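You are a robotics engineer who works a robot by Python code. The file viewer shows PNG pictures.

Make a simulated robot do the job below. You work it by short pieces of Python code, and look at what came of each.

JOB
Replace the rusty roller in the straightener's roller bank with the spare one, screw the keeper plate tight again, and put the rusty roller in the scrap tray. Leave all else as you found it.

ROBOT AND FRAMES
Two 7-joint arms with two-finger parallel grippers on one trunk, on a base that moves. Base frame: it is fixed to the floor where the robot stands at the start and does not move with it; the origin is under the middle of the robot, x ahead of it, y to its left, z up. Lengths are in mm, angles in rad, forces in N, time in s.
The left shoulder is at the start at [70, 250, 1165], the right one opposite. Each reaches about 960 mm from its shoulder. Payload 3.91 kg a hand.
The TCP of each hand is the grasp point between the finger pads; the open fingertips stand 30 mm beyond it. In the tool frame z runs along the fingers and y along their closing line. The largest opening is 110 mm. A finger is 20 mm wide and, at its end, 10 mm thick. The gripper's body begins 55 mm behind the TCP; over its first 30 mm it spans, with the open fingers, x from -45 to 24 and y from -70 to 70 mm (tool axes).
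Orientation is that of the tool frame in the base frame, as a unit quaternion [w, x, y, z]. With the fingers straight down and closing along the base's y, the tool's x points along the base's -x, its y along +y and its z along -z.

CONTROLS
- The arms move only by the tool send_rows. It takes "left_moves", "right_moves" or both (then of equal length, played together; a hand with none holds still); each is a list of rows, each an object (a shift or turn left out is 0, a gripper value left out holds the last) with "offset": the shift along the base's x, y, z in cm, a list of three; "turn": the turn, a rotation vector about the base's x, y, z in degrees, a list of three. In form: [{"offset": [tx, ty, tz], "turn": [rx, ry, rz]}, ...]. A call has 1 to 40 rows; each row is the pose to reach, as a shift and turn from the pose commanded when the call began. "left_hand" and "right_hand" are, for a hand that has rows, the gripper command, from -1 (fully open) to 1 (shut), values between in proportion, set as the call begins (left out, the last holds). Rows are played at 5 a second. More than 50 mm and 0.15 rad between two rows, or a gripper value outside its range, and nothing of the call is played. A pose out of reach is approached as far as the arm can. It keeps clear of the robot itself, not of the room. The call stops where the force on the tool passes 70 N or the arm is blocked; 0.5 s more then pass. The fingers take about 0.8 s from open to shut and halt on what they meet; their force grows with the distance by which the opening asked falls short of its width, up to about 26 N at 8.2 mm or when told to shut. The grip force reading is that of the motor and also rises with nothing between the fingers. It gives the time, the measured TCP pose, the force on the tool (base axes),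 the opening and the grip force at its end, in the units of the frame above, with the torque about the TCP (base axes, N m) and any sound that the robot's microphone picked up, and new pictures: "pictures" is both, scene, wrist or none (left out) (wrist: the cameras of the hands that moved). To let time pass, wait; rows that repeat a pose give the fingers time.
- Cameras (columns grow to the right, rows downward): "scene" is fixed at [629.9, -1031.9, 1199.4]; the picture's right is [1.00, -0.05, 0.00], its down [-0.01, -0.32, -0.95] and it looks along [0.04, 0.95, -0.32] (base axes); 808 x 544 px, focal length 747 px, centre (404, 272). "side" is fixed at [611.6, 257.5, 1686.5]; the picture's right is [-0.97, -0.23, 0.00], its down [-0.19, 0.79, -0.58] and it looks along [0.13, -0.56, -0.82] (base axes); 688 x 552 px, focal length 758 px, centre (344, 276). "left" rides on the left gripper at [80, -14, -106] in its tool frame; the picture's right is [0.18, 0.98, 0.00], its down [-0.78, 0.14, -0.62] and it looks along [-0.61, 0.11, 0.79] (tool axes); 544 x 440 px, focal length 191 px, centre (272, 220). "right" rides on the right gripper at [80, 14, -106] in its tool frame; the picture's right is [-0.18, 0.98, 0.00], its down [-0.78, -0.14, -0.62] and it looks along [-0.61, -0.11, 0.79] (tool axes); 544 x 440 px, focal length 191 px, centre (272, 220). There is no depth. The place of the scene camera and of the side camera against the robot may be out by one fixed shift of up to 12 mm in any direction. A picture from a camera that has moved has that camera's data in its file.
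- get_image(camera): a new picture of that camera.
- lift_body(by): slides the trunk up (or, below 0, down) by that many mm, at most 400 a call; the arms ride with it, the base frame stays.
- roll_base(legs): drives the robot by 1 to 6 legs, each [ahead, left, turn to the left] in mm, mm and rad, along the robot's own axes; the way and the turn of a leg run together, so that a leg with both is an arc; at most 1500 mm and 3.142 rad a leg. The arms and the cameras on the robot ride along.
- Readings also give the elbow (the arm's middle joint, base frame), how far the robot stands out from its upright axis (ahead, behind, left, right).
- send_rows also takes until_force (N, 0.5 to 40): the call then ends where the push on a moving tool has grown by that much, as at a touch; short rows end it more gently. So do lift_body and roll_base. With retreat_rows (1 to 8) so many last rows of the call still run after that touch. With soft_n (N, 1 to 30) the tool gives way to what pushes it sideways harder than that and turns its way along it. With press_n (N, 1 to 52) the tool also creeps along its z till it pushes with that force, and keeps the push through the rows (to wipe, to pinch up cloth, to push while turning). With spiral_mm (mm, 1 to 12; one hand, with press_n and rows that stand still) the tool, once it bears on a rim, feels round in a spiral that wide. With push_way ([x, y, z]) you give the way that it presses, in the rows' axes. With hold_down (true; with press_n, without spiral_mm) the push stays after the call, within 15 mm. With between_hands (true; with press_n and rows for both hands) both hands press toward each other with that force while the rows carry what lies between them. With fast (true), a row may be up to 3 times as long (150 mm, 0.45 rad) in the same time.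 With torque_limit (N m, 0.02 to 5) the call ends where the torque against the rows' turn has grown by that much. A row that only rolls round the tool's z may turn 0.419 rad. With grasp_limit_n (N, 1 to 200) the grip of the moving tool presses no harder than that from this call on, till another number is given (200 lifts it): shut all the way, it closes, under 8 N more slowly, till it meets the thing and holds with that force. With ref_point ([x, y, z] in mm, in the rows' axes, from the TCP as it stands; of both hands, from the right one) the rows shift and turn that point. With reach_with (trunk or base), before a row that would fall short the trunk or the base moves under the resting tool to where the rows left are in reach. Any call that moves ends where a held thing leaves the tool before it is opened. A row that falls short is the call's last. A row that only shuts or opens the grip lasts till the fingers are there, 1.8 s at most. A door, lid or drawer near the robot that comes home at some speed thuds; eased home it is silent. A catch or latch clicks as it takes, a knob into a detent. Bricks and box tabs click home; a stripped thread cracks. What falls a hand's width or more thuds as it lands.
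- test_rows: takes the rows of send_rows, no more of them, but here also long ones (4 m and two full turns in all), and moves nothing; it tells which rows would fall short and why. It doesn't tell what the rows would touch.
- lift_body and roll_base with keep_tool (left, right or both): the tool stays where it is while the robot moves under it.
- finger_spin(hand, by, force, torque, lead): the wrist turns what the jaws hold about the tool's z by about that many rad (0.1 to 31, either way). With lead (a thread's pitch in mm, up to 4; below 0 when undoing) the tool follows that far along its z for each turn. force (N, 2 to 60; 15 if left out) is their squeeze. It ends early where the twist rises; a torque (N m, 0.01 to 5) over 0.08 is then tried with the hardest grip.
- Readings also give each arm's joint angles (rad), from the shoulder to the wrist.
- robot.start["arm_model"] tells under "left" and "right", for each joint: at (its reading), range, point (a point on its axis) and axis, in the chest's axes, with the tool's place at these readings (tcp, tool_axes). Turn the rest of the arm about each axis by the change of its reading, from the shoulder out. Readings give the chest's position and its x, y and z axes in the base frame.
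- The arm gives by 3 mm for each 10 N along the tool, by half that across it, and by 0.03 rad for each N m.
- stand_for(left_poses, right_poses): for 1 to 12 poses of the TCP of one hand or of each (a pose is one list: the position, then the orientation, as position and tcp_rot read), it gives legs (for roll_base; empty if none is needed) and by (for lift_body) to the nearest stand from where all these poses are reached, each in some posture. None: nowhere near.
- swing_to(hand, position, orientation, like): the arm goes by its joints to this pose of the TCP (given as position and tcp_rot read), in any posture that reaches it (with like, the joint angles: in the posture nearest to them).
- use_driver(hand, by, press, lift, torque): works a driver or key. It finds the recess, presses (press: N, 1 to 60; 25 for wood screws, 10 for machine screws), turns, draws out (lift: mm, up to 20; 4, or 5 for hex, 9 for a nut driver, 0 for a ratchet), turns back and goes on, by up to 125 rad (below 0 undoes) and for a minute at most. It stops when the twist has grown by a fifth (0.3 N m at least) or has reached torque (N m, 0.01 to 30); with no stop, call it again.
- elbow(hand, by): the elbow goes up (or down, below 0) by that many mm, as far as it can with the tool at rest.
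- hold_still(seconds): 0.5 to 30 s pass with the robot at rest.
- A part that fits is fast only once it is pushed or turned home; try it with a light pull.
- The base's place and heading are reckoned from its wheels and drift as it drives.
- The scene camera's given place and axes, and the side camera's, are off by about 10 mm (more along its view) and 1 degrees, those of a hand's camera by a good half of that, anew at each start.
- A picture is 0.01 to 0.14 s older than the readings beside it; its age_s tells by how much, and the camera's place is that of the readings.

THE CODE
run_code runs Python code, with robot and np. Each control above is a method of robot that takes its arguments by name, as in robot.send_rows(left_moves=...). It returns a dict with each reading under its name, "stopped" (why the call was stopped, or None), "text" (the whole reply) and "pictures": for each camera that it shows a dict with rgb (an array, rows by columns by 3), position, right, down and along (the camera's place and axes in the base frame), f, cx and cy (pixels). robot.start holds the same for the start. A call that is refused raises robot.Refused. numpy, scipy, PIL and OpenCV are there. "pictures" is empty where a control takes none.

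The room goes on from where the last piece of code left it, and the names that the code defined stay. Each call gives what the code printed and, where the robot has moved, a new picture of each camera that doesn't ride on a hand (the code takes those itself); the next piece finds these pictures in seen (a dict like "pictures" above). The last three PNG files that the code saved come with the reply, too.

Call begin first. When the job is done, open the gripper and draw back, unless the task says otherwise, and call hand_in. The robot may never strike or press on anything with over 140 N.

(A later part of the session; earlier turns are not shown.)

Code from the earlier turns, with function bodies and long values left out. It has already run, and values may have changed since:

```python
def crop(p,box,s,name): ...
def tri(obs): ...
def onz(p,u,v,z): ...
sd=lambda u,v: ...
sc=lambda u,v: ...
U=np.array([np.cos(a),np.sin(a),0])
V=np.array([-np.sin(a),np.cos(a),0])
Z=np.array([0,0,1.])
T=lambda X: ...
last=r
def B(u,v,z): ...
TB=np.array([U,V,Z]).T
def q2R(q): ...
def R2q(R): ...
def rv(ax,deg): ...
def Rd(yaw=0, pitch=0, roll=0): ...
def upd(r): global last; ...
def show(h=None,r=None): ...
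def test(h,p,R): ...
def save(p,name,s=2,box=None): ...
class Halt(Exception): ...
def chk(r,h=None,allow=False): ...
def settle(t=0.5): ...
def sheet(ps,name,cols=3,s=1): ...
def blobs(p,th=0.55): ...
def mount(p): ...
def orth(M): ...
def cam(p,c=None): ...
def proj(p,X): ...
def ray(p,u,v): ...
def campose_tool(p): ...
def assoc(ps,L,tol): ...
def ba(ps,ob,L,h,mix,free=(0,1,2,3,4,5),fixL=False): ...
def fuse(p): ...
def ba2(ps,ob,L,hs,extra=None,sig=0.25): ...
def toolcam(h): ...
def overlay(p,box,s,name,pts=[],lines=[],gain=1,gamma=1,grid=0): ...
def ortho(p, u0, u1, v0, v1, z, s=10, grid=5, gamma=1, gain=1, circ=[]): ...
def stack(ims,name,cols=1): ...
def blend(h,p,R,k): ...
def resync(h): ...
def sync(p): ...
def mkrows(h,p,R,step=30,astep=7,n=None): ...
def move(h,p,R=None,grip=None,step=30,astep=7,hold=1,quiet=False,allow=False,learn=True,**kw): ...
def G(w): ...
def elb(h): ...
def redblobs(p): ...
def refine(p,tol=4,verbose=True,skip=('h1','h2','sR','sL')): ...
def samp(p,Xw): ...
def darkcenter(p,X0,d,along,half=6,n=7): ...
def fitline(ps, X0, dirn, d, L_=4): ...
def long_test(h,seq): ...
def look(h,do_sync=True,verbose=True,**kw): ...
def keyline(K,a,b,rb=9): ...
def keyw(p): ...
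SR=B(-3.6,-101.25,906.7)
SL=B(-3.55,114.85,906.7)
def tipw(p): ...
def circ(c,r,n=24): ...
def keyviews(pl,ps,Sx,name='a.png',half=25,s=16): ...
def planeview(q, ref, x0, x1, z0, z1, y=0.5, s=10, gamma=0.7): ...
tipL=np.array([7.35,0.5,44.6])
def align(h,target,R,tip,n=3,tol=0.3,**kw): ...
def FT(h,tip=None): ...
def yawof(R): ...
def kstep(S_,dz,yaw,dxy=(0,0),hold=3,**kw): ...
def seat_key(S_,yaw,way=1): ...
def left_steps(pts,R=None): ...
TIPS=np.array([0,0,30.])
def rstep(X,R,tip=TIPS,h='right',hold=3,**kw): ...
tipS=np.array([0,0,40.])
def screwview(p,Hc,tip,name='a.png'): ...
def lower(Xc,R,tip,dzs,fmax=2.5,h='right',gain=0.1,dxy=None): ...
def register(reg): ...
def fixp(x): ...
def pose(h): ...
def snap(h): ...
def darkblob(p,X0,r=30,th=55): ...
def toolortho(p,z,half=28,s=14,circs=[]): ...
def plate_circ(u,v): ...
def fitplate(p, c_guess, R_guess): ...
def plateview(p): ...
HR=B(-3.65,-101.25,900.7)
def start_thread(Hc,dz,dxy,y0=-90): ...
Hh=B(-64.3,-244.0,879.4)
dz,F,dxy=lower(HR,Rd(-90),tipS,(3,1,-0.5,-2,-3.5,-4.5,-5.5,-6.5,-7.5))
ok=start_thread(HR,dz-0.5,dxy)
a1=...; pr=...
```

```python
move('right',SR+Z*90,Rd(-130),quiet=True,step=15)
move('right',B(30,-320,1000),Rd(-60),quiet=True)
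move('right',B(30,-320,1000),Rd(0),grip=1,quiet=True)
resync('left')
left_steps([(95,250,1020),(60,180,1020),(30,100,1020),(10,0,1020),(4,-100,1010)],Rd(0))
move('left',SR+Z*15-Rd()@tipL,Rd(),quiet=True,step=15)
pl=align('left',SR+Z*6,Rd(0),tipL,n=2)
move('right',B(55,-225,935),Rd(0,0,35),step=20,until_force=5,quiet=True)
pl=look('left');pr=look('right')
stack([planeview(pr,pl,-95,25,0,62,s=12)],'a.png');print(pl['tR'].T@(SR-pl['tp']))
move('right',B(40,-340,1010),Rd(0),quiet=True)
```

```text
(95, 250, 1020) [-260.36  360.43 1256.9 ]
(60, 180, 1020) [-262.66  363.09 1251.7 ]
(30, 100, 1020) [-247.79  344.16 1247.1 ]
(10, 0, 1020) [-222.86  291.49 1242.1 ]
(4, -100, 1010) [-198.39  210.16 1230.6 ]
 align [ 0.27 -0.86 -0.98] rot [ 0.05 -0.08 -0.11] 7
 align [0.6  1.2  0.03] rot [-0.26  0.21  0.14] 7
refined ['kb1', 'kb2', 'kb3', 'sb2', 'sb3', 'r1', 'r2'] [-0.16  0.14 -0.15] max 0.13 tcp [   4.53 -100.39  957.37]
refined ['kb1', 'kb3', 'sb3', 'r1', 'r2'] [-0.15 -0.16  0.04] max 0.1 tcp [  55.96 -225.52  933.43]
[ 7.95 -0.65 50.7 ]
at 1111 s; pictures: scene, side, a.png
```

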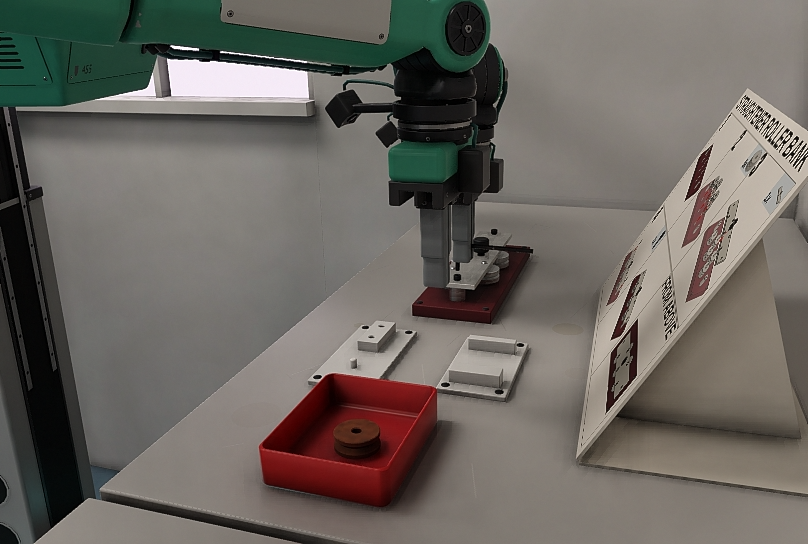

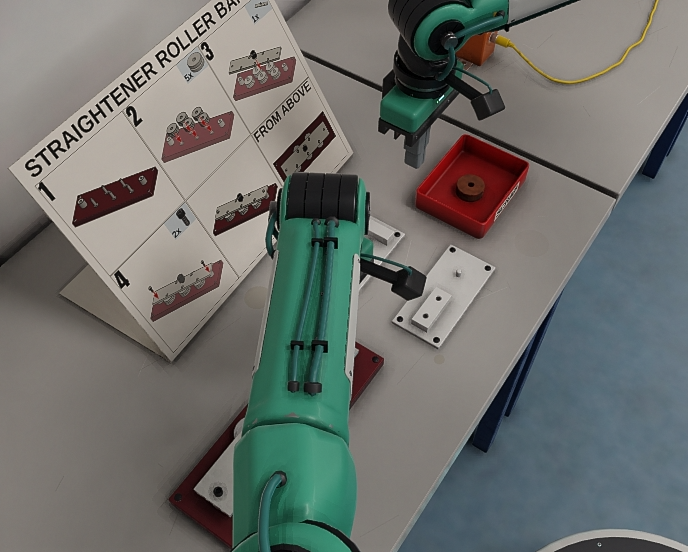

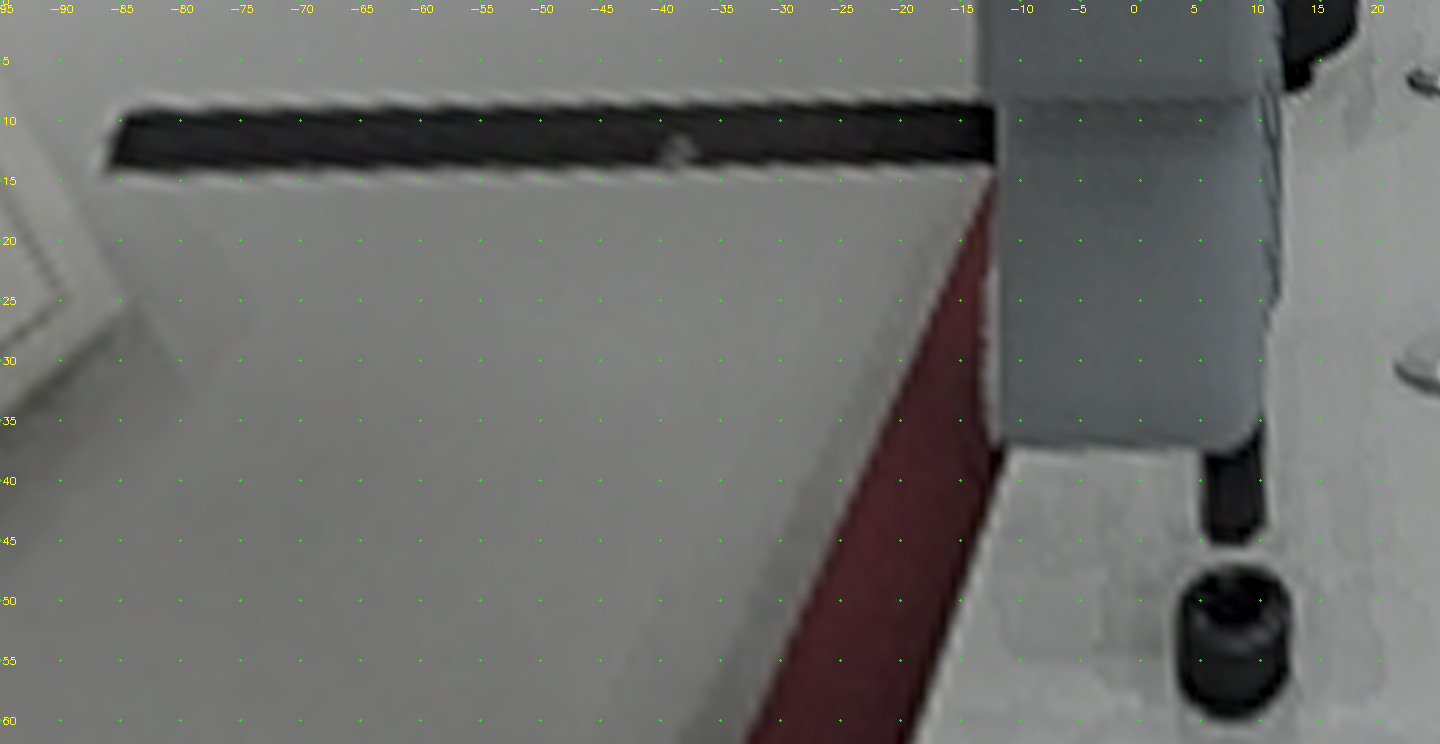

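```python
tipL=np.array([7.8,0.5,44.6]);Kl=np.array([7.4,0.5,11.0])
S1=SR+Z*1.1
move('left',S1+Z*6-Rd(90)@tipL,Rd(90),quiet=True)
pl=align('left',S1+Z*3,Rd(90),tipL,n=3)
dz,yaw,dxy=seat_key(S1,90,-1)
pl=look('left',do_sync=False);print(TB.T@(tipw(pl)-SR));keyviews(pl,[pl],S1)
```

```text
align [-0.45  0.7  -0.39] rot [ 0.14 -0.04  0.09] 6
 align [-0.01 -0.36  0.48] rot [ 0.12 -0.03  0.1 ] 6
 align [0.66 0.78 0.42] rot [ 0.13 -0.03  0.09] 6
dz 0.0 yaw 90 F [ 0.13 -0.04  0.54] M [-0.01 -0.   -0.  ] tip [ 0.16 -0.34 -1.57] yaw 90.0 w 4.2 []
dz -1.5 yaw 90 F [0.31 0.81 1.97] M [-0.01 -0.02 -0.01] tip [ 0.21 -0.21 -1.97] yaw 90.0 w 4.2 []
dz -3.0 yaw 90 F [-0.1   2.04  4.8 ] M [-0.05 -0.01  0.02] tip [ 0.18 -0.11 -1.97] yaw 90.0 w 4.2 []
dz -3.0 yaw 85 F [0.19 0.91 4.7 ] M [0.02 0.02 0.04] tip [-0.95 -0.   -1.37] yaw 85.1 w 4.2 []
dz -3.0 yaw 80 F [-0.15  1.18  3.98] M [ 0.01 -0.04 -0.01] tip [-0.45 -0.23 -0.76] yaw 80.0 w 4.2 []
dz -3.0 yaw 75 F [0.52 1.05 2.17] M [-0.05  0.03 -0.  ] tip [-0.43 -0.09 -0.79] yaw 74.6 w 4.2 []
dz -5.0 yaw 75 F [-0.3   1.68  8.7 ] M [ 0.   -0.01 -0.  ] tip [ 0.3   0.08 -1.37] yaw 74.5 w 4.2 []
refined ['kb2', 'kb3', 'sb2', 'sb3', 'r1', 'r2'] [-0.17 -0.1   0.68] max 0.08 tcp [ -1.49 -93.77 950.99]
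[-0.37 -0.06 -0.28]
at 1125 s; pictures: scene, side, a.png
```

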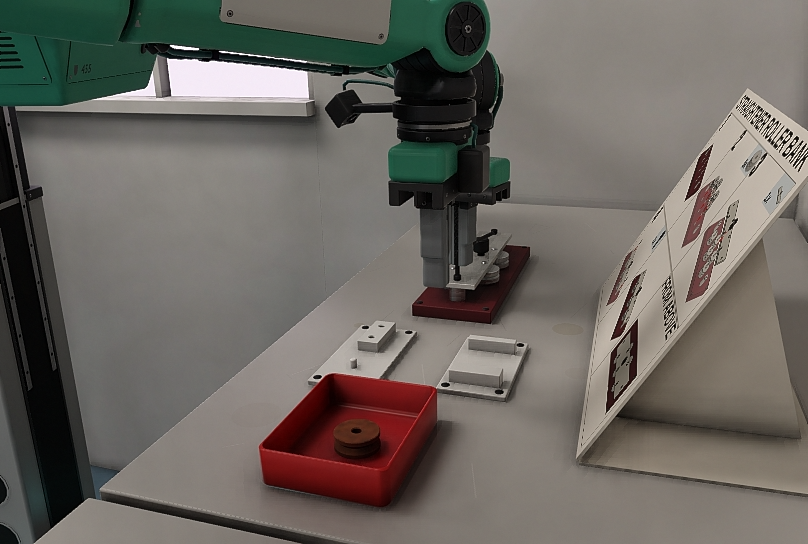

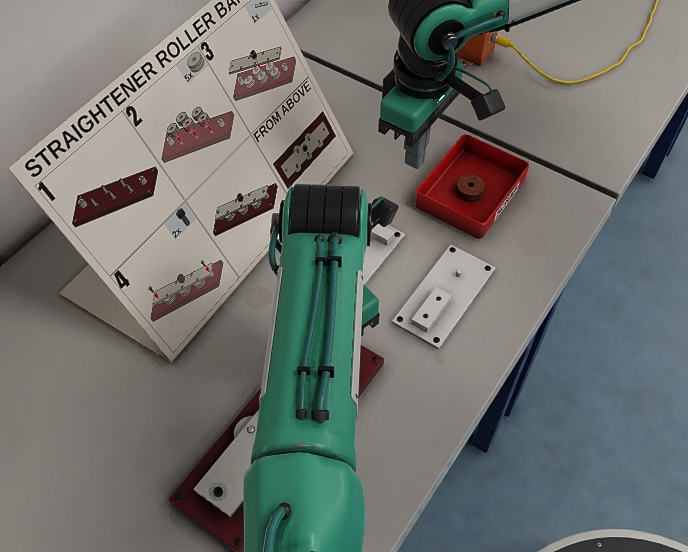

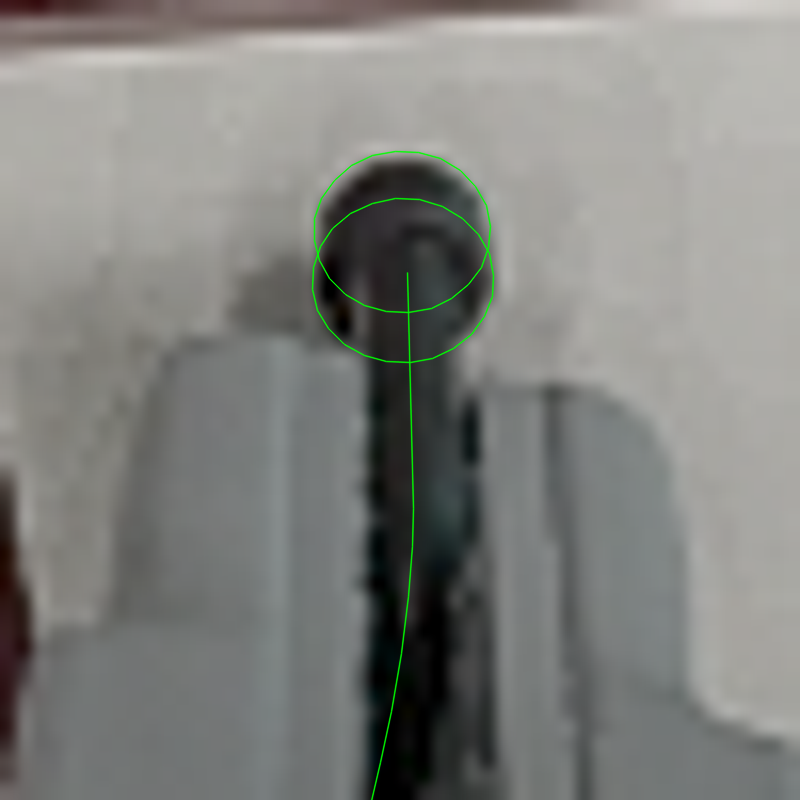

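```python
def find_hex(S_,yaw,dxy,way=-1,n=18,dz=-4.0):
    for i in range(n):
        yaw+=5*way;F,M=kstep(S_,dz,yaw,dxy);dxy+=F[:2]*0.06
        if F[2]<2.3:
            F,M=kstep(S_,-5.5,yaw,dxy)
            if F[2]<5.5:break
    else:return False,yaw,dxy
    for dz in (-7,-8):
        F,M=kstep(S_,dz,yaw,dxy);dxy+=F[:2]*0.08
        if F[2]>6:break
    return True,yaw,dxy
ok,yaw,dxy=find_hex(S1,yaw,dxy);print(ok)
pl=look('left',do_sync=False);print(TB.T@(tipw(pl)-SR));keyviews(pl,[pl],S1)
```

```text
dz -4.0 yaw 70 F [0.13 1.41 6.94] M [0.   0.02 0.02] tip [ 0.27  0.18 -1.38] yaw 69.9 w 4.2 []
dz -4.0 yaw 65 F [-0.36  1.14  6.92] M [-0.   -0.02  0.04] tip [-0.56  0.98 -1.77] yaw 64.9 w 4.2 []
dz -4.0 yaw 60 F [ 0.52 -0.38  6.59] M [-0.01  0.01 -0.01] tip [-0.63  0.98 -1.75] yaw 60.0 w 4.2 []
dz -4.0 yaw 55 F [ 0.71 -0.12  6.34] M [-0.    0.01  0.01] tip [-1.15  0.35 -0.13] yaw 55.0 w 4.2 []
dz -4.0 yaw 50 F [ 0.65 -0.36  6.6 ] M [-0.03 -0.02  0.04] tip [-0.43 -0.35 -1.73] yaw 50.0 w 4.2 []
dz -4.0 yaw 45 F [-0.36  1.01  7.08] M [0.03 0.   0.01] tip [-0.44 -0.21 -1.73] yaw 45.0 w 4.2 []
dz -4.0 yaw 40 F [-2.    1.49  6.7 ] M [-0.    0.03  0.02] tip [-0.63  0.65 -1.45] yaw 39.9 w 4.2 []
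dz -4.0 yaw 35 F [-0.12  1.79  6.67] M [-0.    0.01  0.04] tip [-0.96  0.13 -1.02] yaw 34.8 w 4.2 []
dz -4.0 yaw 30 F [0.3  1.73 6.58] M [ 0.01 -0.01  0.  ] tip [-1.03  0.15 -0.98] yaw 30.0 w 4.2 []
dz -4.0 yaw 25 F [0.32 1.3  4.4 ] M [-0.03 -0.    0.03] tip [-0.58  1.15 -2.47] yaw 24.9 w 4.2 []
dz -4.0 yaw 20 F [-2.35  1.41  6.22] M [ 0.01 -0.05 -0.01] tip [-0.78  0.94 -2.87] yaw 20.0 w 4.2 []
dz -4.0 yaw 15 F [-0.69  1.27  6.35] M [-0.03  0.01 -0.03] tip [-0.1  -0.29 -2.16] yaw 14.8 w 4.2 []
dz -4.0 yaw 10 F [1.14 1.65 6.29] M [0.02 0.   0.  ] tip [-0.12 -0.23 -2.1 ] yaw 10.0 w 4.2 []
dz -4.0 yaw 5 F [-0.46  1.23  6.03] M [ 0.02  0.02 -0.01] tip [-0.58 -0.22 -0.53] yaw 5.0 w 4.2 []
dz -4.0 yaw 0 F [1.42 1.6  6.43] M [-0.02  0.03  0.  ] tip [ 0.96  1.04 -1.34] yaw -0.1 w 4.2 []
dz -4.0 yaw -5 F [ 0.15 -0.5   6.07] M [-0.01  0.02 -0.  ] tip [ 1.05  1.1  -1.33] yaw -4.9 w 4.2 []
dz -4.0 yaw -10 F [1.5  0.73 6.25] M [ 0.01 -0.03  0.01] tip [-0.34 -0.6  -1.93] yaw -10.1 w 4.2 []
dz -4.0 yaw -15 F [1.34 1.37 4.37] M [-0.07 -0.01  0.03] tip [-0.56  1.74 -2.15] yaw -15.0 w 4.2 []
False
refined ['kb1', 'kb2', 'kb3', 'sb2', 'sb3', 'sb4', 'r1'] [ 0.58 -1.05  0.25] max 0.18 tcp [   3.9  -103.82  950.77]
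[-0.09  0.22 -0.49]
at 1145 s; pictures: scene, side, a.png
```

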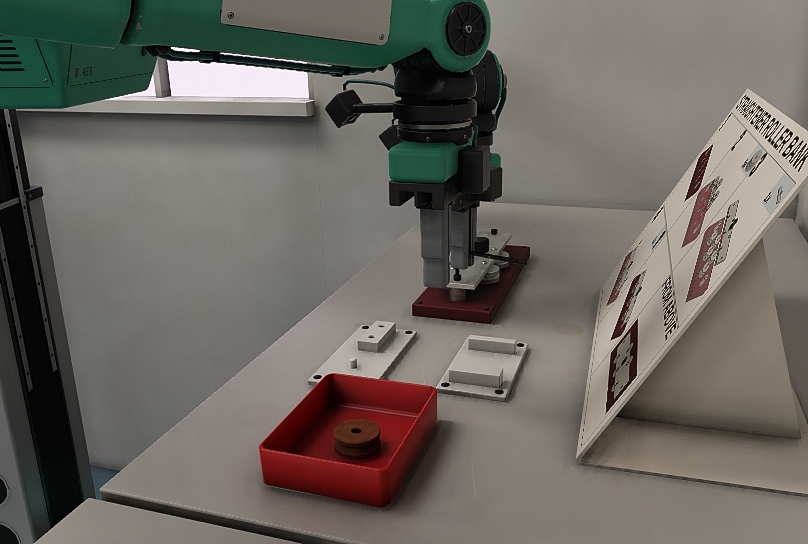

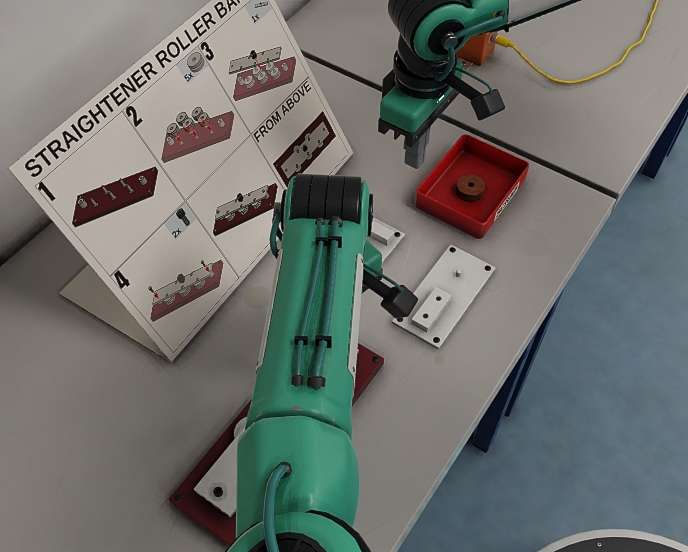

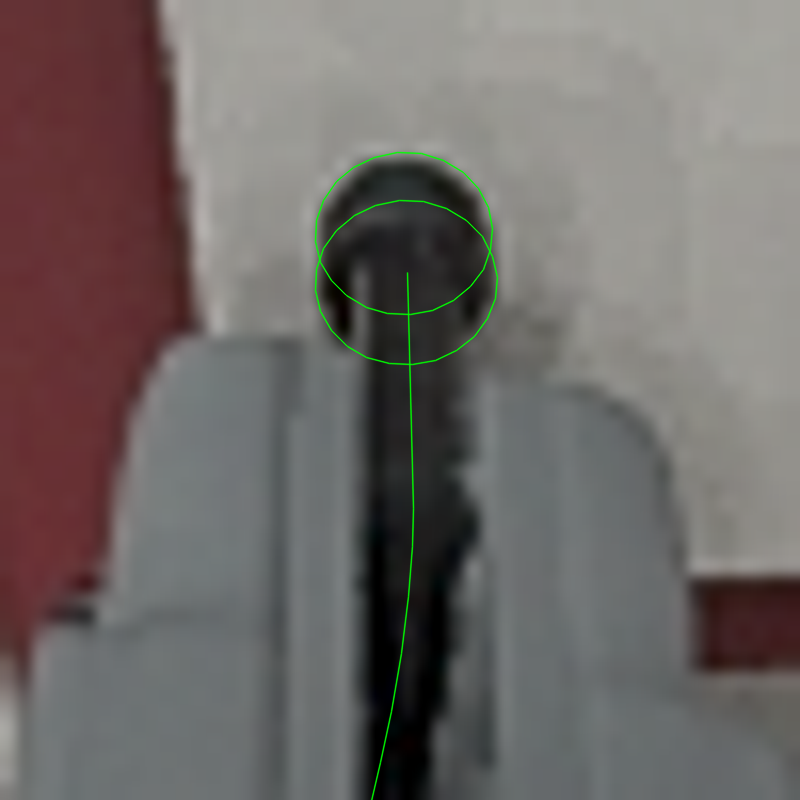

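```python
def peck(S_,yaw,dxy,way=1,n=7,stepdeg=11):
    for i in range(n):
        R=Rd(yaw);move('left',S_+Z*1.2+U*dxy[0]+V*dxy[1]-R@tipL,R,quiet=True,learn=False,hold=1)
        yaw+=stepdeg*way
        R=Rd(yaw);move('left',S_+Z*1.2+U*dxy[0]+V*dxy[1]-R@tipL,R,quiet=True,learn=False,hold=1)
        kstep(S_,-2,yaw,dxy,hold=1)
        F,M=kstep(S_,-4.8,yaw,dxy);dxy+=F[:2]*0.06
        if F[2]<4:
            for dz in (-6.5,-8):
                F,M=kstep(S_,dz,yaw,dxy);dxy+=F[:2]*0.08
                if F[2]>6:break
            return True,yaw,dxy
    return False,yaw,dxy
S1=SR+Z*0.85
ok,yaw,dxy=peck(S1,yaw,dxy);print(ok)
pl=look('left',do_sync=False);print(TB.T@(tipw(pl)-SR));keyviews(pl,[pl],S1)
```

```text
dz -2.0 yaw -4 F [0.55 1.07 2.1 ] M [-0.04 -0.01  0.03] tip [ 0.03  1.16 -1.51] yaw -4.0 w 4.2 []
dz -4.8 yaw -4 F [ 0.66 -0.47  6.83] M [-0.01 -0.01  0.03] tip [ 0.12  1.12 -1.62] yaw -4.2 w 4.2 []
dz -2.0 yaw 7 F [ 1.13 -0.42  1.8 ] M [ 0.03  0.02 -0.01] tip [-0.14  1.94  0.2 ] yaw 6.9 w 4.2 []
dz -4.8 yaw 7 F [ 2.3  -0.58  5.99] M [-0.02  0.04  0.01] tip [-0.34 -0.38 -2.12] yaw 6.9 w 4.2 []
dz -2.0 yaw 18 F [ 0.85 -0.53  0.9 ] M [ 0.01 -0.01  0.01] tip [-0.79  0.84 -1.07] yaw 17.9 w 4.2 []
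dz -4.8 yaw 18 F [ 1.01 -1.35  2.05] M [-0.06 -0.05  0.08] tip [-0.69  1.11 -4.59] yaw 17.8 w 4.2 []
dz -6.5 yaw 18 F [ 1.02 -1.49  6.95] M [ 0.04  0.01 -0.  ] tip [-0.66  1.01 -4.59] yaw 17.9 w 4.2 []
True
refined ['kb1', 'kb2', 'kb3', 'sb3', 'r1', 'r2'] [-0.07 -0.23  0.13] max 0.08 tcp [  4.03 -98.77 947.99]
[-0.28  0.37 -3.24]
at 1155 s; pictures: scene, side, a.png
```

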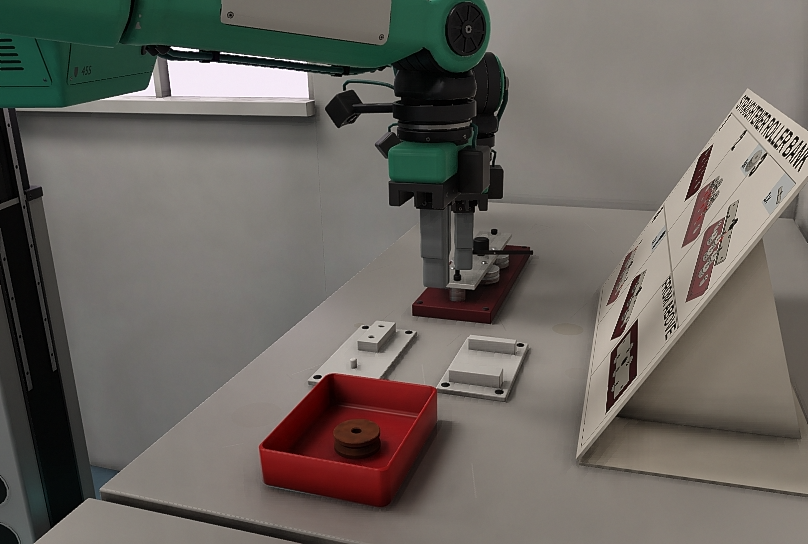

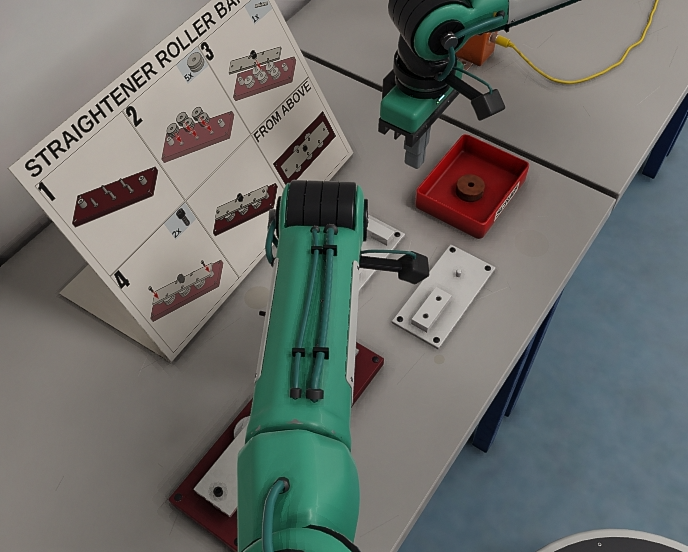

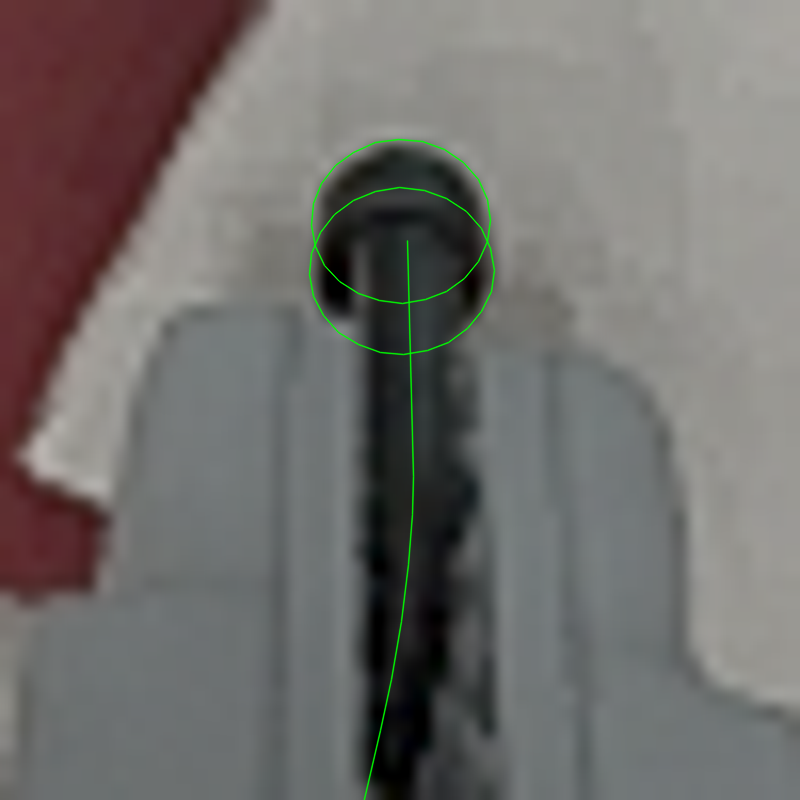

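```python
def turn_cw(S_,yaw,dxy,tmax,ymin=-165,dz=-7.5,stepdeg=15):
    hist=[]
    while yaw>ymin:
        yaw=max(ymin,yaw-(stepdeg if not hist or hist[-1]<tmax-0.1 else 7))
        F,M=kstep(S_,dz,yaw,dxy);dxy+=F[:2]*0.07;hist.append(M[2])
        if F[2]<5:dz-=.4
        if len(hist)>1 and np.mean(hist[-2:])>tmax or M[2]>tmax+.06 or last['left_gripper_width']>5.5:return True,yaw,dxy,dz
    return False,yaw,dxy,dz
def key_out(S_,yaw,dxy,dz,back=8):
    kstep(S_,dz+1,yaw+back,dxy,hold=2);F,M=kstep(S_,-3,yaw+back,dxy,hold=2);F,M=kstep(S_,1,yaw+back,dxy,hold=2)
    if F[2]<-4:raise Halt('key stuck')
    kstep(S_,6,yaw+back,dxy,hold=1);return yaw+back
def yaw_to(S_,y0,y1,up=6):
    n=int(np.ceil(abs(y1-y0)/60))
    for y in np.linspace(y0,y1,n+1)[1:]:move('left',S_+Z*up-Rd(y)@tipL,Rd(y),quiet=True,hold=0,learn=False)
def key_in(S_,yaw):
    align('left',S_+Z*3,Rd(yaw),tipL,n=2,tol=.45);dxy=np.zeros(2)
    kstep(S_,-2,yaw,dxy,hold=1);F,M=kstep(S_,-4.8,yaw,dxy);dxy+=F[:2]*.06
    if F[2]>4.5:return peck(S_,yaw,dxy,way=-1)
    for dz in (-6.5,-8):
        F,M=kstep(S_,dz,yaw,dxy);dxy+=F[:2]*0.08
        if F[2]>6:break
    return True,yaw,dxy
done,yaw,dxy,dz=turn_cw(SR,yaw,dxy,0.12,dz=-6.2,stepdeg=20)
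if not done:
    yaw=key_out(SR,yaw,dxy,dz);yaw_to(SR,yaw,yaw+240);yaw+=240
    ok,yaw,dxy=key_in(SR+Z*.2,yaw);print(ok)
    if ok:done,yaw,dxy,dz=turn_cw(SR,yaw,dxy,0.12,dz=-7,stepdeg=20)
print(done,yaw)
```

```text
dz -6.2 yaw -2 F [-0.81 -2.37  7.94] M [ 0.   -0.01 -0.01] tip [ 0.42  2.01 -3.57] yaw -2.2 w 4.2 []
dz -6.2 yaw -22 F [-0.3  -1.06  7.8 ] M [-0.01 -0.04  0.02] tip [-0.7   1.38 -3.16] yaw -22.0 w 4.2 []
dz -6.2 yaw -29 F [ 0.89 -0.93  7.91] M [-0.02  0.07 -0.  ] tip [-0.08  1.14 -3.46] yaw -29.1 w 4.2 []
dz -6.2 yaw -49 F [ 1.54 -0.73  6.96] M [ 0.01  0.02 -0.01] tip [ 0.45  0.88 -3.55] yaw -49.1 w 4.2 []
dz -6.2 yaw -69 F [ 1.61 -1.44  6.85] M [-0.    0.02  0.02] tip [ 0.13  0.66 -3.55] yaw -69.1 w 4.2 []
dz -6.2 yaw -89 F [-0.68 -0.42  7.68] M [-0.01 -0.02  0.02] tip [ 0.31 -0.37 -2.96] yaw -89.1 w 4.2 []
dz -6.2 yaw -96 F [ 1.56 -1.32  7.39] M [-0.07 -0.01  0.01] tip [ 0.16  0.55 -3.65] yaw -95.9 w 4.2 []
dz -6.2 yaw -116 F [ 1.81 -1.45  7.55] M [-0.06  0.02  0.01] tip [ 1.37  0.32 -3.74] yaw -116.0 w 4.2 []
dz -6.2 yaw -136 F [-0.78 -0.59  7.82] M [0.01 0.02 0.01] tip [ 1.24  0.74 -4.17] yaw -135.9 w 4.2 []
dz -6.2 yaw -156 F [ 2.25 -0.43  7.07] M [0.03 0.02 0.01] tip [ 1.41  0.4  -3.55] yaw -155.9 w 4.2 []
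dz -6.2 yaw -165 F [ 0.1  -1.87  7.51] M [0.   0.01 0.02] tip [ 0.1  -1.54 -4.15] yaw -164.8 w 4.2 []
dz -5.2 yaw -157 F [ 0.09 -0.41  5.28] M [-0.03  0.06 -0.01] tip [ 2.59  0.45 -3.08] yaw -157.0 w 4.2 []
dz -3.0 yaw -157 F [2.15 0.15 0.93] M [-0.01 -0.01  0.04] tip [ 2.52  0.32 -3.07] yaw -157.0 w 4.2 []
dz 1.0 yaw -157 F [ 0.56  0.01 -0.1 ] M [0.   0.02 0.01] tip [-0.07 -0.48  0.53] yaw -157.0 w 4.2 []
dz 6.0 yaw -157 F [0.52 0.31 0.8 ] M [-0.01 -0.   -0.01] tip [-0.29 -0.46  5.53] yaw -157.0 w 4.2 []
 align [-0.49 -0.38 -0.54] rot [-0.11  0.   -0.4 ] 6
 align [-0.64  0.2   0.24] rot [-0.07  0.11  0.11] 6
dz -2.0 yaw 83 F [-3.67 -0.77  1.7 ] M [ 0.03 -0.06  0.03] tip [-0.61  1.45 -0.18] yaw 83.0 w 4.2 []
dz -4.8 yaw 83 F [-1.28 -0.33  0.41] M [-0.02 -0.01 -0.02] tip [ 0.89 -0.22 -4.18] yaw 83.0 w 4.2 []
dz -6.5 yaw 83 F [-1.11  0.41  4.64] M [-0.01 -0.    0.03] tip [ 0.86 -0.19 -4.29] yaw 83.0 w 4.2 []
dz -8.0 yaw 83 F [-1.3   0.82  8.89] M [ 0.01  0.03 -0.04] tip [ 0.86 -0.19 -4.29] yaw 83.0 w 4.2 []
True
dz -7.0 yaw 63 F [-2.79  0.15  6.95] M [-0.    0.01 -0.02] tip [-0.47 -0.27 -4.47] yaw 63.1 w 4.2 []
dz -7.0 yaw 43 F [-0.48  0.98  6.75] M [-0.02 -0.    0.04] tip [ 0.59  0.   -2.97] yaw 43.3 w 4.2 []
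dz -7.0 yaw 36 F [-1.33  3.52  6.86] M [-0.02  0.03 -0.  ] tip [ 0.52  0.53 -5.39] yaw 36.3 w 4.2 []
dz -7.0 yaw 16 F [-1.2   0.85  6.18] M [-0.04 -0.03  0.01] tip [ 0.23  0.15 -5.27] yaw 15.9 w 4.2 []
dz -7.0 yaw -4 F [-1.94  0.11  6.14] M [-0.02 -0.06 -0.01] tip [ 0.14  0.93 -4.05] yaw -3.8 w 4.2 []
dz -7.0 yaw -24 F [-0.97  1.48  5.9 ] M [-0.05 -0.06 -0.01] tip [-0.16  1.42 -3.87] yaw -24.0 w 4.2 []
dz -7.0 yaw -44 F [0.16 0.96 4.56] M [0.01 0.   0.04] tip [ 0.63  0.9  -3.27] yaw -43.4 w 4.2 []
dz -7.4 yaw -51 F [0.15 1.44 6.56] M [-0.03 -0.03  0.03] tip [ 1.11  0.57 -3.88] yaw -51.0 w 4.2 []
dz -7.4 yaw -58 F [0.06 1.76 6.19] M [-0.02 -0.03 -0.  ] tip [ 0.39  2.05 -3.87] yaw -57.7 w 4.2 []
dz -7.4 yaw -78 F [-0.41  1.37  6.2 ] M [-0.01  0.    0.05] tip [ 0.39  1.2  -4.72] yaw -77.8 w 4.2 []
dz -7.4 yaw -85 F [-0.46  1.16  6.44] M [-0.03  0.05 -0.  ] tip [ 0.22  0.5  -4.74] yaw -84.5 w 4.2 []
dz -7.4 yaw -105 F [ 2.5  -0.62  6.21] M [-0.01  0.   -0.02] tip [ 0.52  0.28 -3.48] yaw -104.7 w 4.2 []
dz -7.4 yaw -125 F [ 0.99 -0.03  6.55] M [-0.02  0.05  0.04] tip [ 0.78  0.74 -4.4 ] yaw -124.6 w 4.2 []
dz -7.4 yaw -132 F [ 2.4  -2.67  5.42] M [-0.04  0.05  0.01] tip [ 1.08  0.16 -4.4 ] yaw -131.7 w 4.2 []
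dz -7.4 yaw -152 F [-0.11 -0.19  5.8 ] M [-0.04  0.11  0.05] tip [ 0.44  0.97 -4.68] yaw -151.4 w 4.2 []
dz -7.4 yaw -159 F [0.73 0.39 6.37] M [-0.01  0.09  0.08] tip [ 1.65 -0.24 -5.07] yaw -158.6 w 4.2 []
dz -7.4 yaw -165 F [-1.5   0.01  6.49] M [0.   0.06 0.08] tip [ 1.58  0.79 -4.07] yaw -164.5 w 4.2 []
False -165
at 1223 s; pictures: scene, side
```

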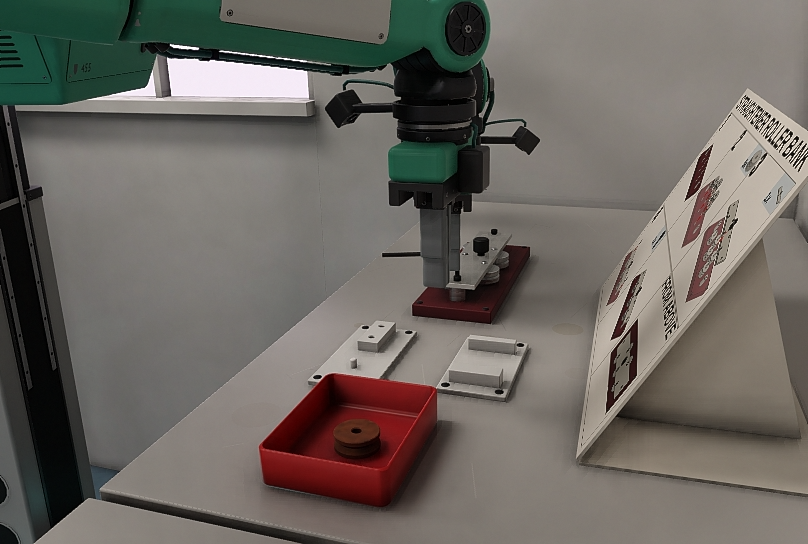

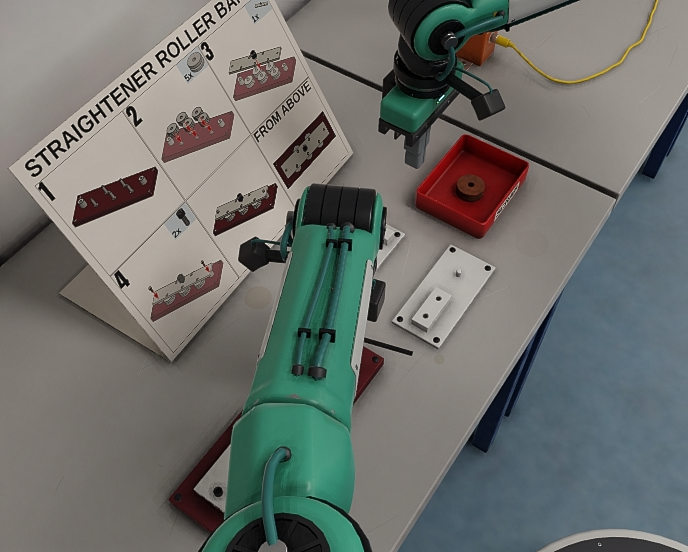

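```python
yawR=key_out(SR,yaw,dxy,dz);yaw_to(SR,yawR,0,up=12)
move('left',SR+Z*50-Rd(0)@tipL,Rd(0),quiet=True)
move('left',SL+Z*50-Rd(30)@tipL,Rd(30),quiet=True);print(elb('left'))
S2=SL+Z*1.0
move('left',S2+Z*10-Rd(90)@tipL,Rd(90),quiet=True,step=15);print(elb('left'))
ok,yaw,dxy=key_in(S2,90);print(ok,yaw)
pl=look('left',do_sync=False);print(TB.T@(tipw(pl)-SL));keyviews(pl,[pl],S2)
```

```text
dz -6.4 yaw -157 F [-0.12 -1.05  3.63] M [ 0.01  0.02 -0.03] tip [ 0.49  0.39 -3.72] yaw -156.9 w 4.2 []
dz -3.0 yaw -157 F [ 1.88 -1.78  0.01] M [-0.02 -0.05 -0.01] tip [ 1.16  0.56 -4.9 ] yaw -156.9 w 4.2 []
dz 1.0 yaw -157 F [0.01 0.25 0.07] M [0.01 0.01 0.01] tip [ 0.37  1.21 -0.4 ] yaw -156.7 w 4.2 []
dz 6.0 yaw -157 F [-0.32 -0.01 -0.5 ] M [-0.01 -0.02 -0.  ] tip [0.4  0.58 7.  ] yaw -156.7 w 4.2 []
[-268.57  365.64 1241.9 ]
[-278.24  367.39 1214.3 ]
 align [-0.37 -0.94  0.15] rot [-0.3   0.09  0.26] 2
 align [0.39 0.33 0.27] rot [ 0.39 -0.05 -0.19] 2
dz -2.0 yaw 90 F [-0.15 -0.17  2.5 ] M [-0.06  0.01  0.01] tip [-0.48  0.01 -0.87] yaw 90.4 w 4.2 []
dz -4.8 yaw 90 F [-0.9   0.41  6.93] M [-0.02 -0.    0.01] tip [-0.38  0.04 -0.97] yaw 90.4 w 4.2 []
dz -2.0 yaw 79 F [-0.43 -0.27  2.7 ] M [ 0.02  0.   -0.03] tip [ 0.01 -0.52 -1.59] yaw 78.9 w 4.2 []
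dz -4.8 yaw 79 F [-0.46 -0.41  8.29] M [0.02 0.   0.01] tip [ 0.13 -0.54 -1.67] yaw 79.0 w 4.2 []
dz -2.0 yaw 68 F [ 0.38 -0.71  1.7 ] M [-0.    0.02  0.01] tip [-0.73 -0.64 -2.19] yaw 68.2 w 4.2 []
dz -4.8 yaw 68 F [-0.71 -0.24  8.4 ] M [-0.01  0.02 -0.03] tip [-0.73 -0.64 -2.29] yaw 68.2 w 4.2 []
dz -2.0 yaw 57 F [-0.86  0.85  0.3 ] M [-0.03 -0.04  0.01] tip [ 0.71  1.04 -0.65] yaw 57.2 w 4.2 []
dz -4.8 yaw 57 F [-0.3   0.22  1.88] M [-0.06 -0.01  0.02] tip [-0.8   0.58 -2.75] yaw 57.2 w 4.2 []
dz -6.5 yaw 57 F [-0.44  0.33  4.4 ] M [0.01 0.01 0.  ] tip [-0.8   0.58 -2.75] yaw 57.2 w 4.2 []
dz -8.0 yaw 57 F [-0.69  0.68  8.41] M [ 0.03 -0.01 -0.01] tip [-0.7   0.61 -2.75] yaw 57.2 w 4.2 []
True 57
refined ['r3'] [ 0.45 -0.56 -0.25] max 0.04 tcp [  1.04 121.53 948.14]
[-0.18  0.1  -3.1 ]
at 1253 s; pictures: scene, side, a.png
```

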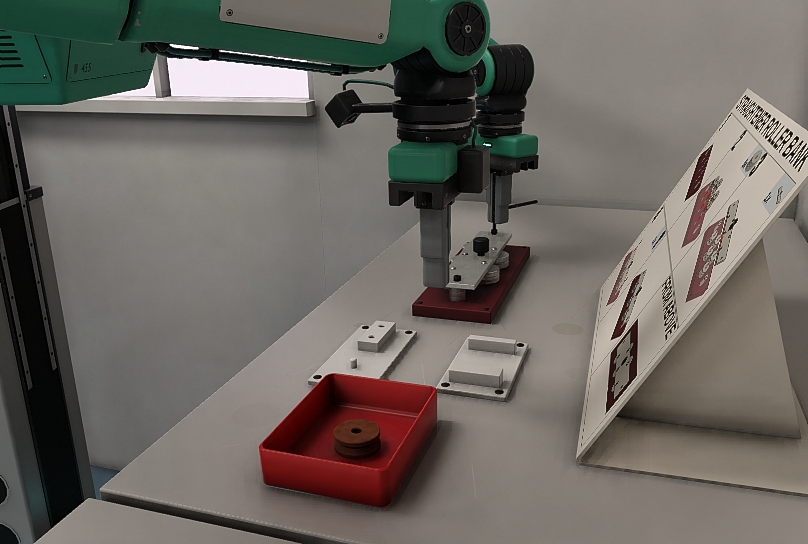

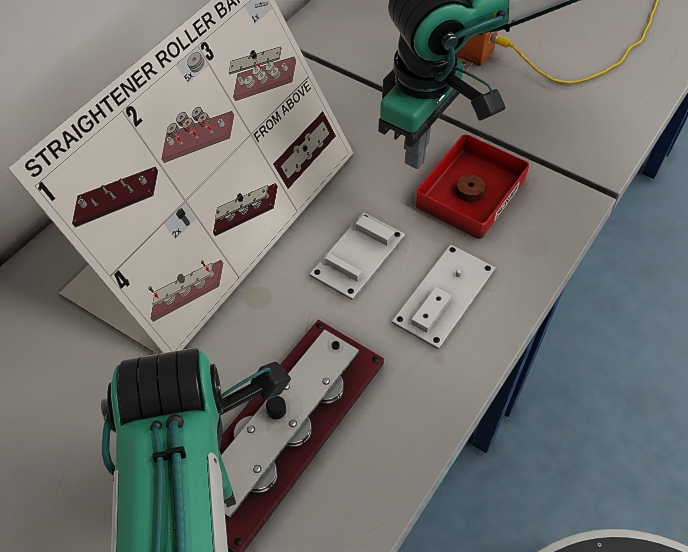

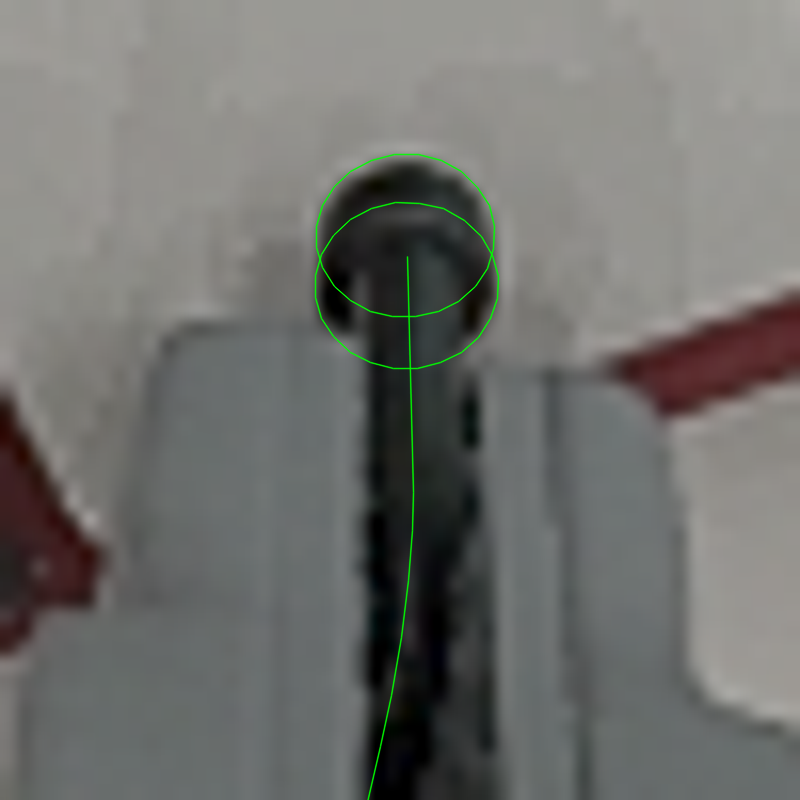

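```python
done,yaw,dxy,dz=turn_cw(SL,yaw,dxy,0.3,dz=-6.6,stepdeg=25)
for k in range(2):
    if done:break
    yaw=key_out(SL,yaw,dxy,dz);yaw_to(SL,yaw,yaw+240);yaw+=240
    ok,yaw,dxy=key_in(SL+Z*.2,yaw);print(ok,elb('left'))
    if not ok:break
    done,yaw,dxy,dz=turn_cw(SL,yaw,dxy,0.3,dz=-7.5,stepdeg=20)
print(done,yaw)
```

```text
dz -6.6 yaw 32 F [-0.7   0.05  8.64] M [-0.03  0.01  0.01] tip [-0.85 -0.9  -2.45] yaw 32.2 w 4.2 []
dz -6.6 yaw 7 F [-1.2   0.22  8.6 ] M [-0.04 -0.06 -0.01] tip [ 0.01  0.75 -3.05] yaw 7.1 w 4.2 []
dz -6.6 yaw -18 F [1.93 1.86 6.55] M [-0.03 -0.01 -0.01] tip [ 1.06  0.96 -3.36] yaw -17.9 w 4.2 []
dz -6.6 yaw -43 F [0.73 1.27 6.45] M [-0.03 -0.03  0.06] tip [ 0.57  1.22 -2.48] yaw -42.7 w 4.2 []
dz -6.6 yaw -68 F [0.74 1.19 6.78] M [-0.07 -0.   -0.  ] tip [ 0.47  0.95 -2.78] yaw -67.9 w 4.2 []
dz -6.6 yaw -93 F [0.86 1.26 6.19] M [-0.03 -0.02  0.02] tip [-0.07  1.33 -3.98] yaw -92.8 w 4.2 []
dz -6.6 yaw -118 F [0.6  0.1  8.57] M [-0.01  0.01 -0.02] tip [ 1.41  0.13 -3.15] yaw -117.9 w 4.2 []
dz -6.6 yaw -143 F [ 1.13 -1.26  6.3 ] M [0.02 0.   0.01] tip [ 0.83 -0.21 -4.18] yaw -143.1 w 4.2 []
dz -6.6 yaw -165 F [ 1.49 -1.75  5.98] M [ 0.03  0.08 -0.02] tip [ 1.43 -0.41 -4.  ] yaw -164.8 w 4.2 []
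dz -5.6 yaw -157 F [ 0.04 -1.67  5.94] M [-0.01  0.04 -0.01] tip [ 1.14  0.08 -3.38] yaw -156.9 w 4.2 []
dz -3.0 yaw -157 F [ 0.49 -2.66  0.89] M [ 0.02  0.   -0.01] tip [ 1.15  0.08 -3.4 ] yaw -156.9 w 4.2 []
dz 1.0 yaw -157 F [ 0.2  -0.52  0.35] M [ 0.03  0.   -0.04] tip [ 1.05  2.48 -0.67] yaw -156.9 w 4.2 []
dz 6.0 yaw -157 F [-0.37  0.4  -0.5 ] M [-0.01 -0.05 -0.01] tip [ 0.64 -0.58  5.81] yaw -156.9 w 4.2 []
 align [ 1.02 -0.24  0.18] rot [0.09 0.1  0.15] 2
 align [-0.36 -0.72 -0.09] rot [-0.36  0.03  0.11] 2
dz -2.0 yaw 83 F [0.16 0.7  0.3 ] M [-0.05  0.02 -0.  ] tip [-0.97 -1.06 -3.05] yaw 82.5 w 4.2 []
dz -4.8 yaw 83 F [ 1.01 -1.19  2.52] M [ 0.01 -0.02 -0.01] tip [-0.04  0.35 -4.33] yaw 82.5 w 4.2 []
dz -6.5 yaw 83 F [-0.36  0.05  6.28] M [-0.01 -0.   -0.02] tip [ 0.09  0.29 -4.33] yaw 82.5 w 4.2 []
True [-275.56  361.24 1209.9 ]
dz -7.5 yaw 63 F [-1.85  0.84  8.82] M [-0.01 -0.03  0.01] tip [-1.06 -0.02 -4.  ] yaw 62.7 w 4.2 []
dz -7.5 yaw 43 F [-2.71 -0.97  8.57] M [ 0.07 -0.01  0.03] tip [-0.16  0.18 -4.11] yaw 42.9 w 4.2 []
dz -7.5 yaw 23 F [-1.86  0.77  9.02] M [ 0.01 -0.03 -0.01] tip [-0.61  0.69 -3.9 ] yaw 22.7 w 4.2 []
dz -7.5 yaw 3 F [0.02 2.01 8.8 ] M [ 0.   -0.03  0.01] tip [-0.74  0.02 -3.83] yaw 2.8 w 4.2 []
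dz -7.5 yaw -17 F [0.42 0.04 8.38] M [-0.01 -0.04 -0.02] tip [-0.54  1.45 -3.66] yaw -16.9 w 4.2 []
dz -7.5 yaw -37 F [-0.    2.27  8.62] M [0.   0.02 0.02] tip [-1.71  1.38 -4.1 ] yaw -36.9 w 4.2 []
dz -7.5 yaw -57 F [1.1  0.89 8.58] M [-0.01  0.01  0.06] tip [-0.4   1.16 -5.28] yaw -57.3 w 4.2 []
dz -7.5 yaw -77 F [1.63 1.05 9.14] M [-0.09  0.06  0.04] tip [ 0.68  0.73 -4.2 ] yaw -77.3 w 4.2 []
dz -7.5 yaw -97 F [ 1.55 -0.88  8.48] M [-0.03 -0.01  0.  ] tip [ 1.21  0.43 -3.74] yaw -97.3 w 4.2 []
dz -7.5 yaw -117 F [ 1.27 -0.38  8.38] M [-0.01  0.01 -0.01] tip [ 0.96  0.58 -4.4 ] yaw -117.0 w 4.2 []
dz -7.5 yaw -137 F [ 1.15 -1.02  8.52] M [-0.    0.04  0.  ] tip [ 1.93  1.19 -5.32] yaw -137.0 w 4.2 []
dz -7.5 yaw -157 F [ 1.49 -0.98  8.  ] M [-0.01 -0.02  0.02] tip [ 0.68  0.19 -5.1 ] yaw -156.9 w 4.2 []
dz -7.5 yaw -165 F [ 0.85 -1.18  7.85] M [ 0.02 -0.01  0.01] tip [ 0.78  0.65 -4.37] yaw -165.2 w 4.2 []
dz -6.5 yaw -157 F [ 1.74 -1.93  6.22] M [-0.02  0.01 -0.04] tip [ 1.18  0.28 -5.3 ] yaw -157.1 w 4.2 []
dz -3.0 yaw -157 F [ 3.2  -2.46  0.1 ] M [ 0.03 -0.02  0.01] tip [ 1.12  0.45 -5.02] yaw -157.1 w 4.2 []
dz 1.0 yaw -157 F [-0.09 -0.   -0.17] M [ 0.   -0.01 -0.04] tip [ 0.52  1.26 -0.46] yaw -157.1 w 4.2 []
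dz 6.0 yaw -157 F [-0.04  0.95  0.2 ] M [-0.03 -0.03 -0.03] tip [-0.1   2.31  5.74] yaw -157.1 w 4.2 []
 align [ 0.11  1.03 -0.54] rot [ 0.14 -0.06 -0.33] 2
 align [-0.45 -0.44  1.16] rot [ 0.22 -0.06  0.16] 2
dz -2.0 yaw 83 F [ 0.26 -0.12  0.3 ] M [0.   0.02 0.01] tip [-0.58  0.32 -2.65] yaw 83.1 w 4.2 []
dz -4.8 yaw 83 F [-2.36 -1.11  3.26] M [0.01 0.   0.01] tip [-0.77 -0.3  -5.33] yaw 83.1 w 4.2 []
dz -6.5 yaw 83 F [-1.71  0.03  6.21] M [ 0.04 -0.04  0.03] tip [-0.72 -0.22 -5.36] yaw 83.1 w 4.2 []
True [-275.26  362.96 1217.3 ]
dz -7.5 yaw 63 F [-2.89 -0.31  8.34] M [ 0.06 -0.03 -0.  ] tip [-0.65  1.24 -4.47] yaw 62.8 w 4.2 []
dz -7.5 yaw 43 F [ 0.37  1.75 10.81] M [ 0.05 -0.03  0.01] tip [-0.43 -0.02 -4.4 ] yaw 43.2 w 4.2 []
dz -7.5 yaw 23 F [-1.6  -0.55  8.46] M [ 0.07 -0.08  0.09] tip [-0.35  2.02 -3.47] yaw 23.2 w 4.2 []
dz -7.5 yaw 3 F [-3.1   0.23  7.66] M [-0.05 -0.1   0.15] tip [ 0.48 -0.06 -3.76] yaw 2.9 w 4.3 []
dz -7.5 yaw -17 F [-0.45  0.04  7.52] M [-0.05 -0.15  0.13] tip [-1.19 -0.54 -4.9 ] yaw -16.7 w 4.3 []
dz -7.5 yaw -37 F [0.51 2.21 8.  ] M [-0.15 -0.05  0.19] tip [-0.4   1.92 -3.98] yaw -36.3 w 4.5 []
dz -7.5 yaw -57 F [1.36 3.08 7.43] M [-0.16  0.07  0.25] tip [-0.11  1.13 -4.92] yaw -56.2 w 4.5 []
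dz -7.5 yaw -64 F [2.28 0.78 8.25] M [-0.16  0.08  0.28] tip [ 0.76  1.29 -4.41] yaw -63.3 w 4.5 []
dz -7.5 yaw -71 F [0.45 0.56 8.24] M [-0.15  0.03  0.3 ] tip [ 0.69  1.54 -4.35] yaw -70.3 w 4.7 []
dz -7.5 yaw -78 F [2.24 0.91 8.07] M [-0.17  0.13  0.33] tip [ 1.12  1.43 -4.27] yaw -77.1 w 4.7 []
True -78
at 1354 s; pictures: scene, side
```

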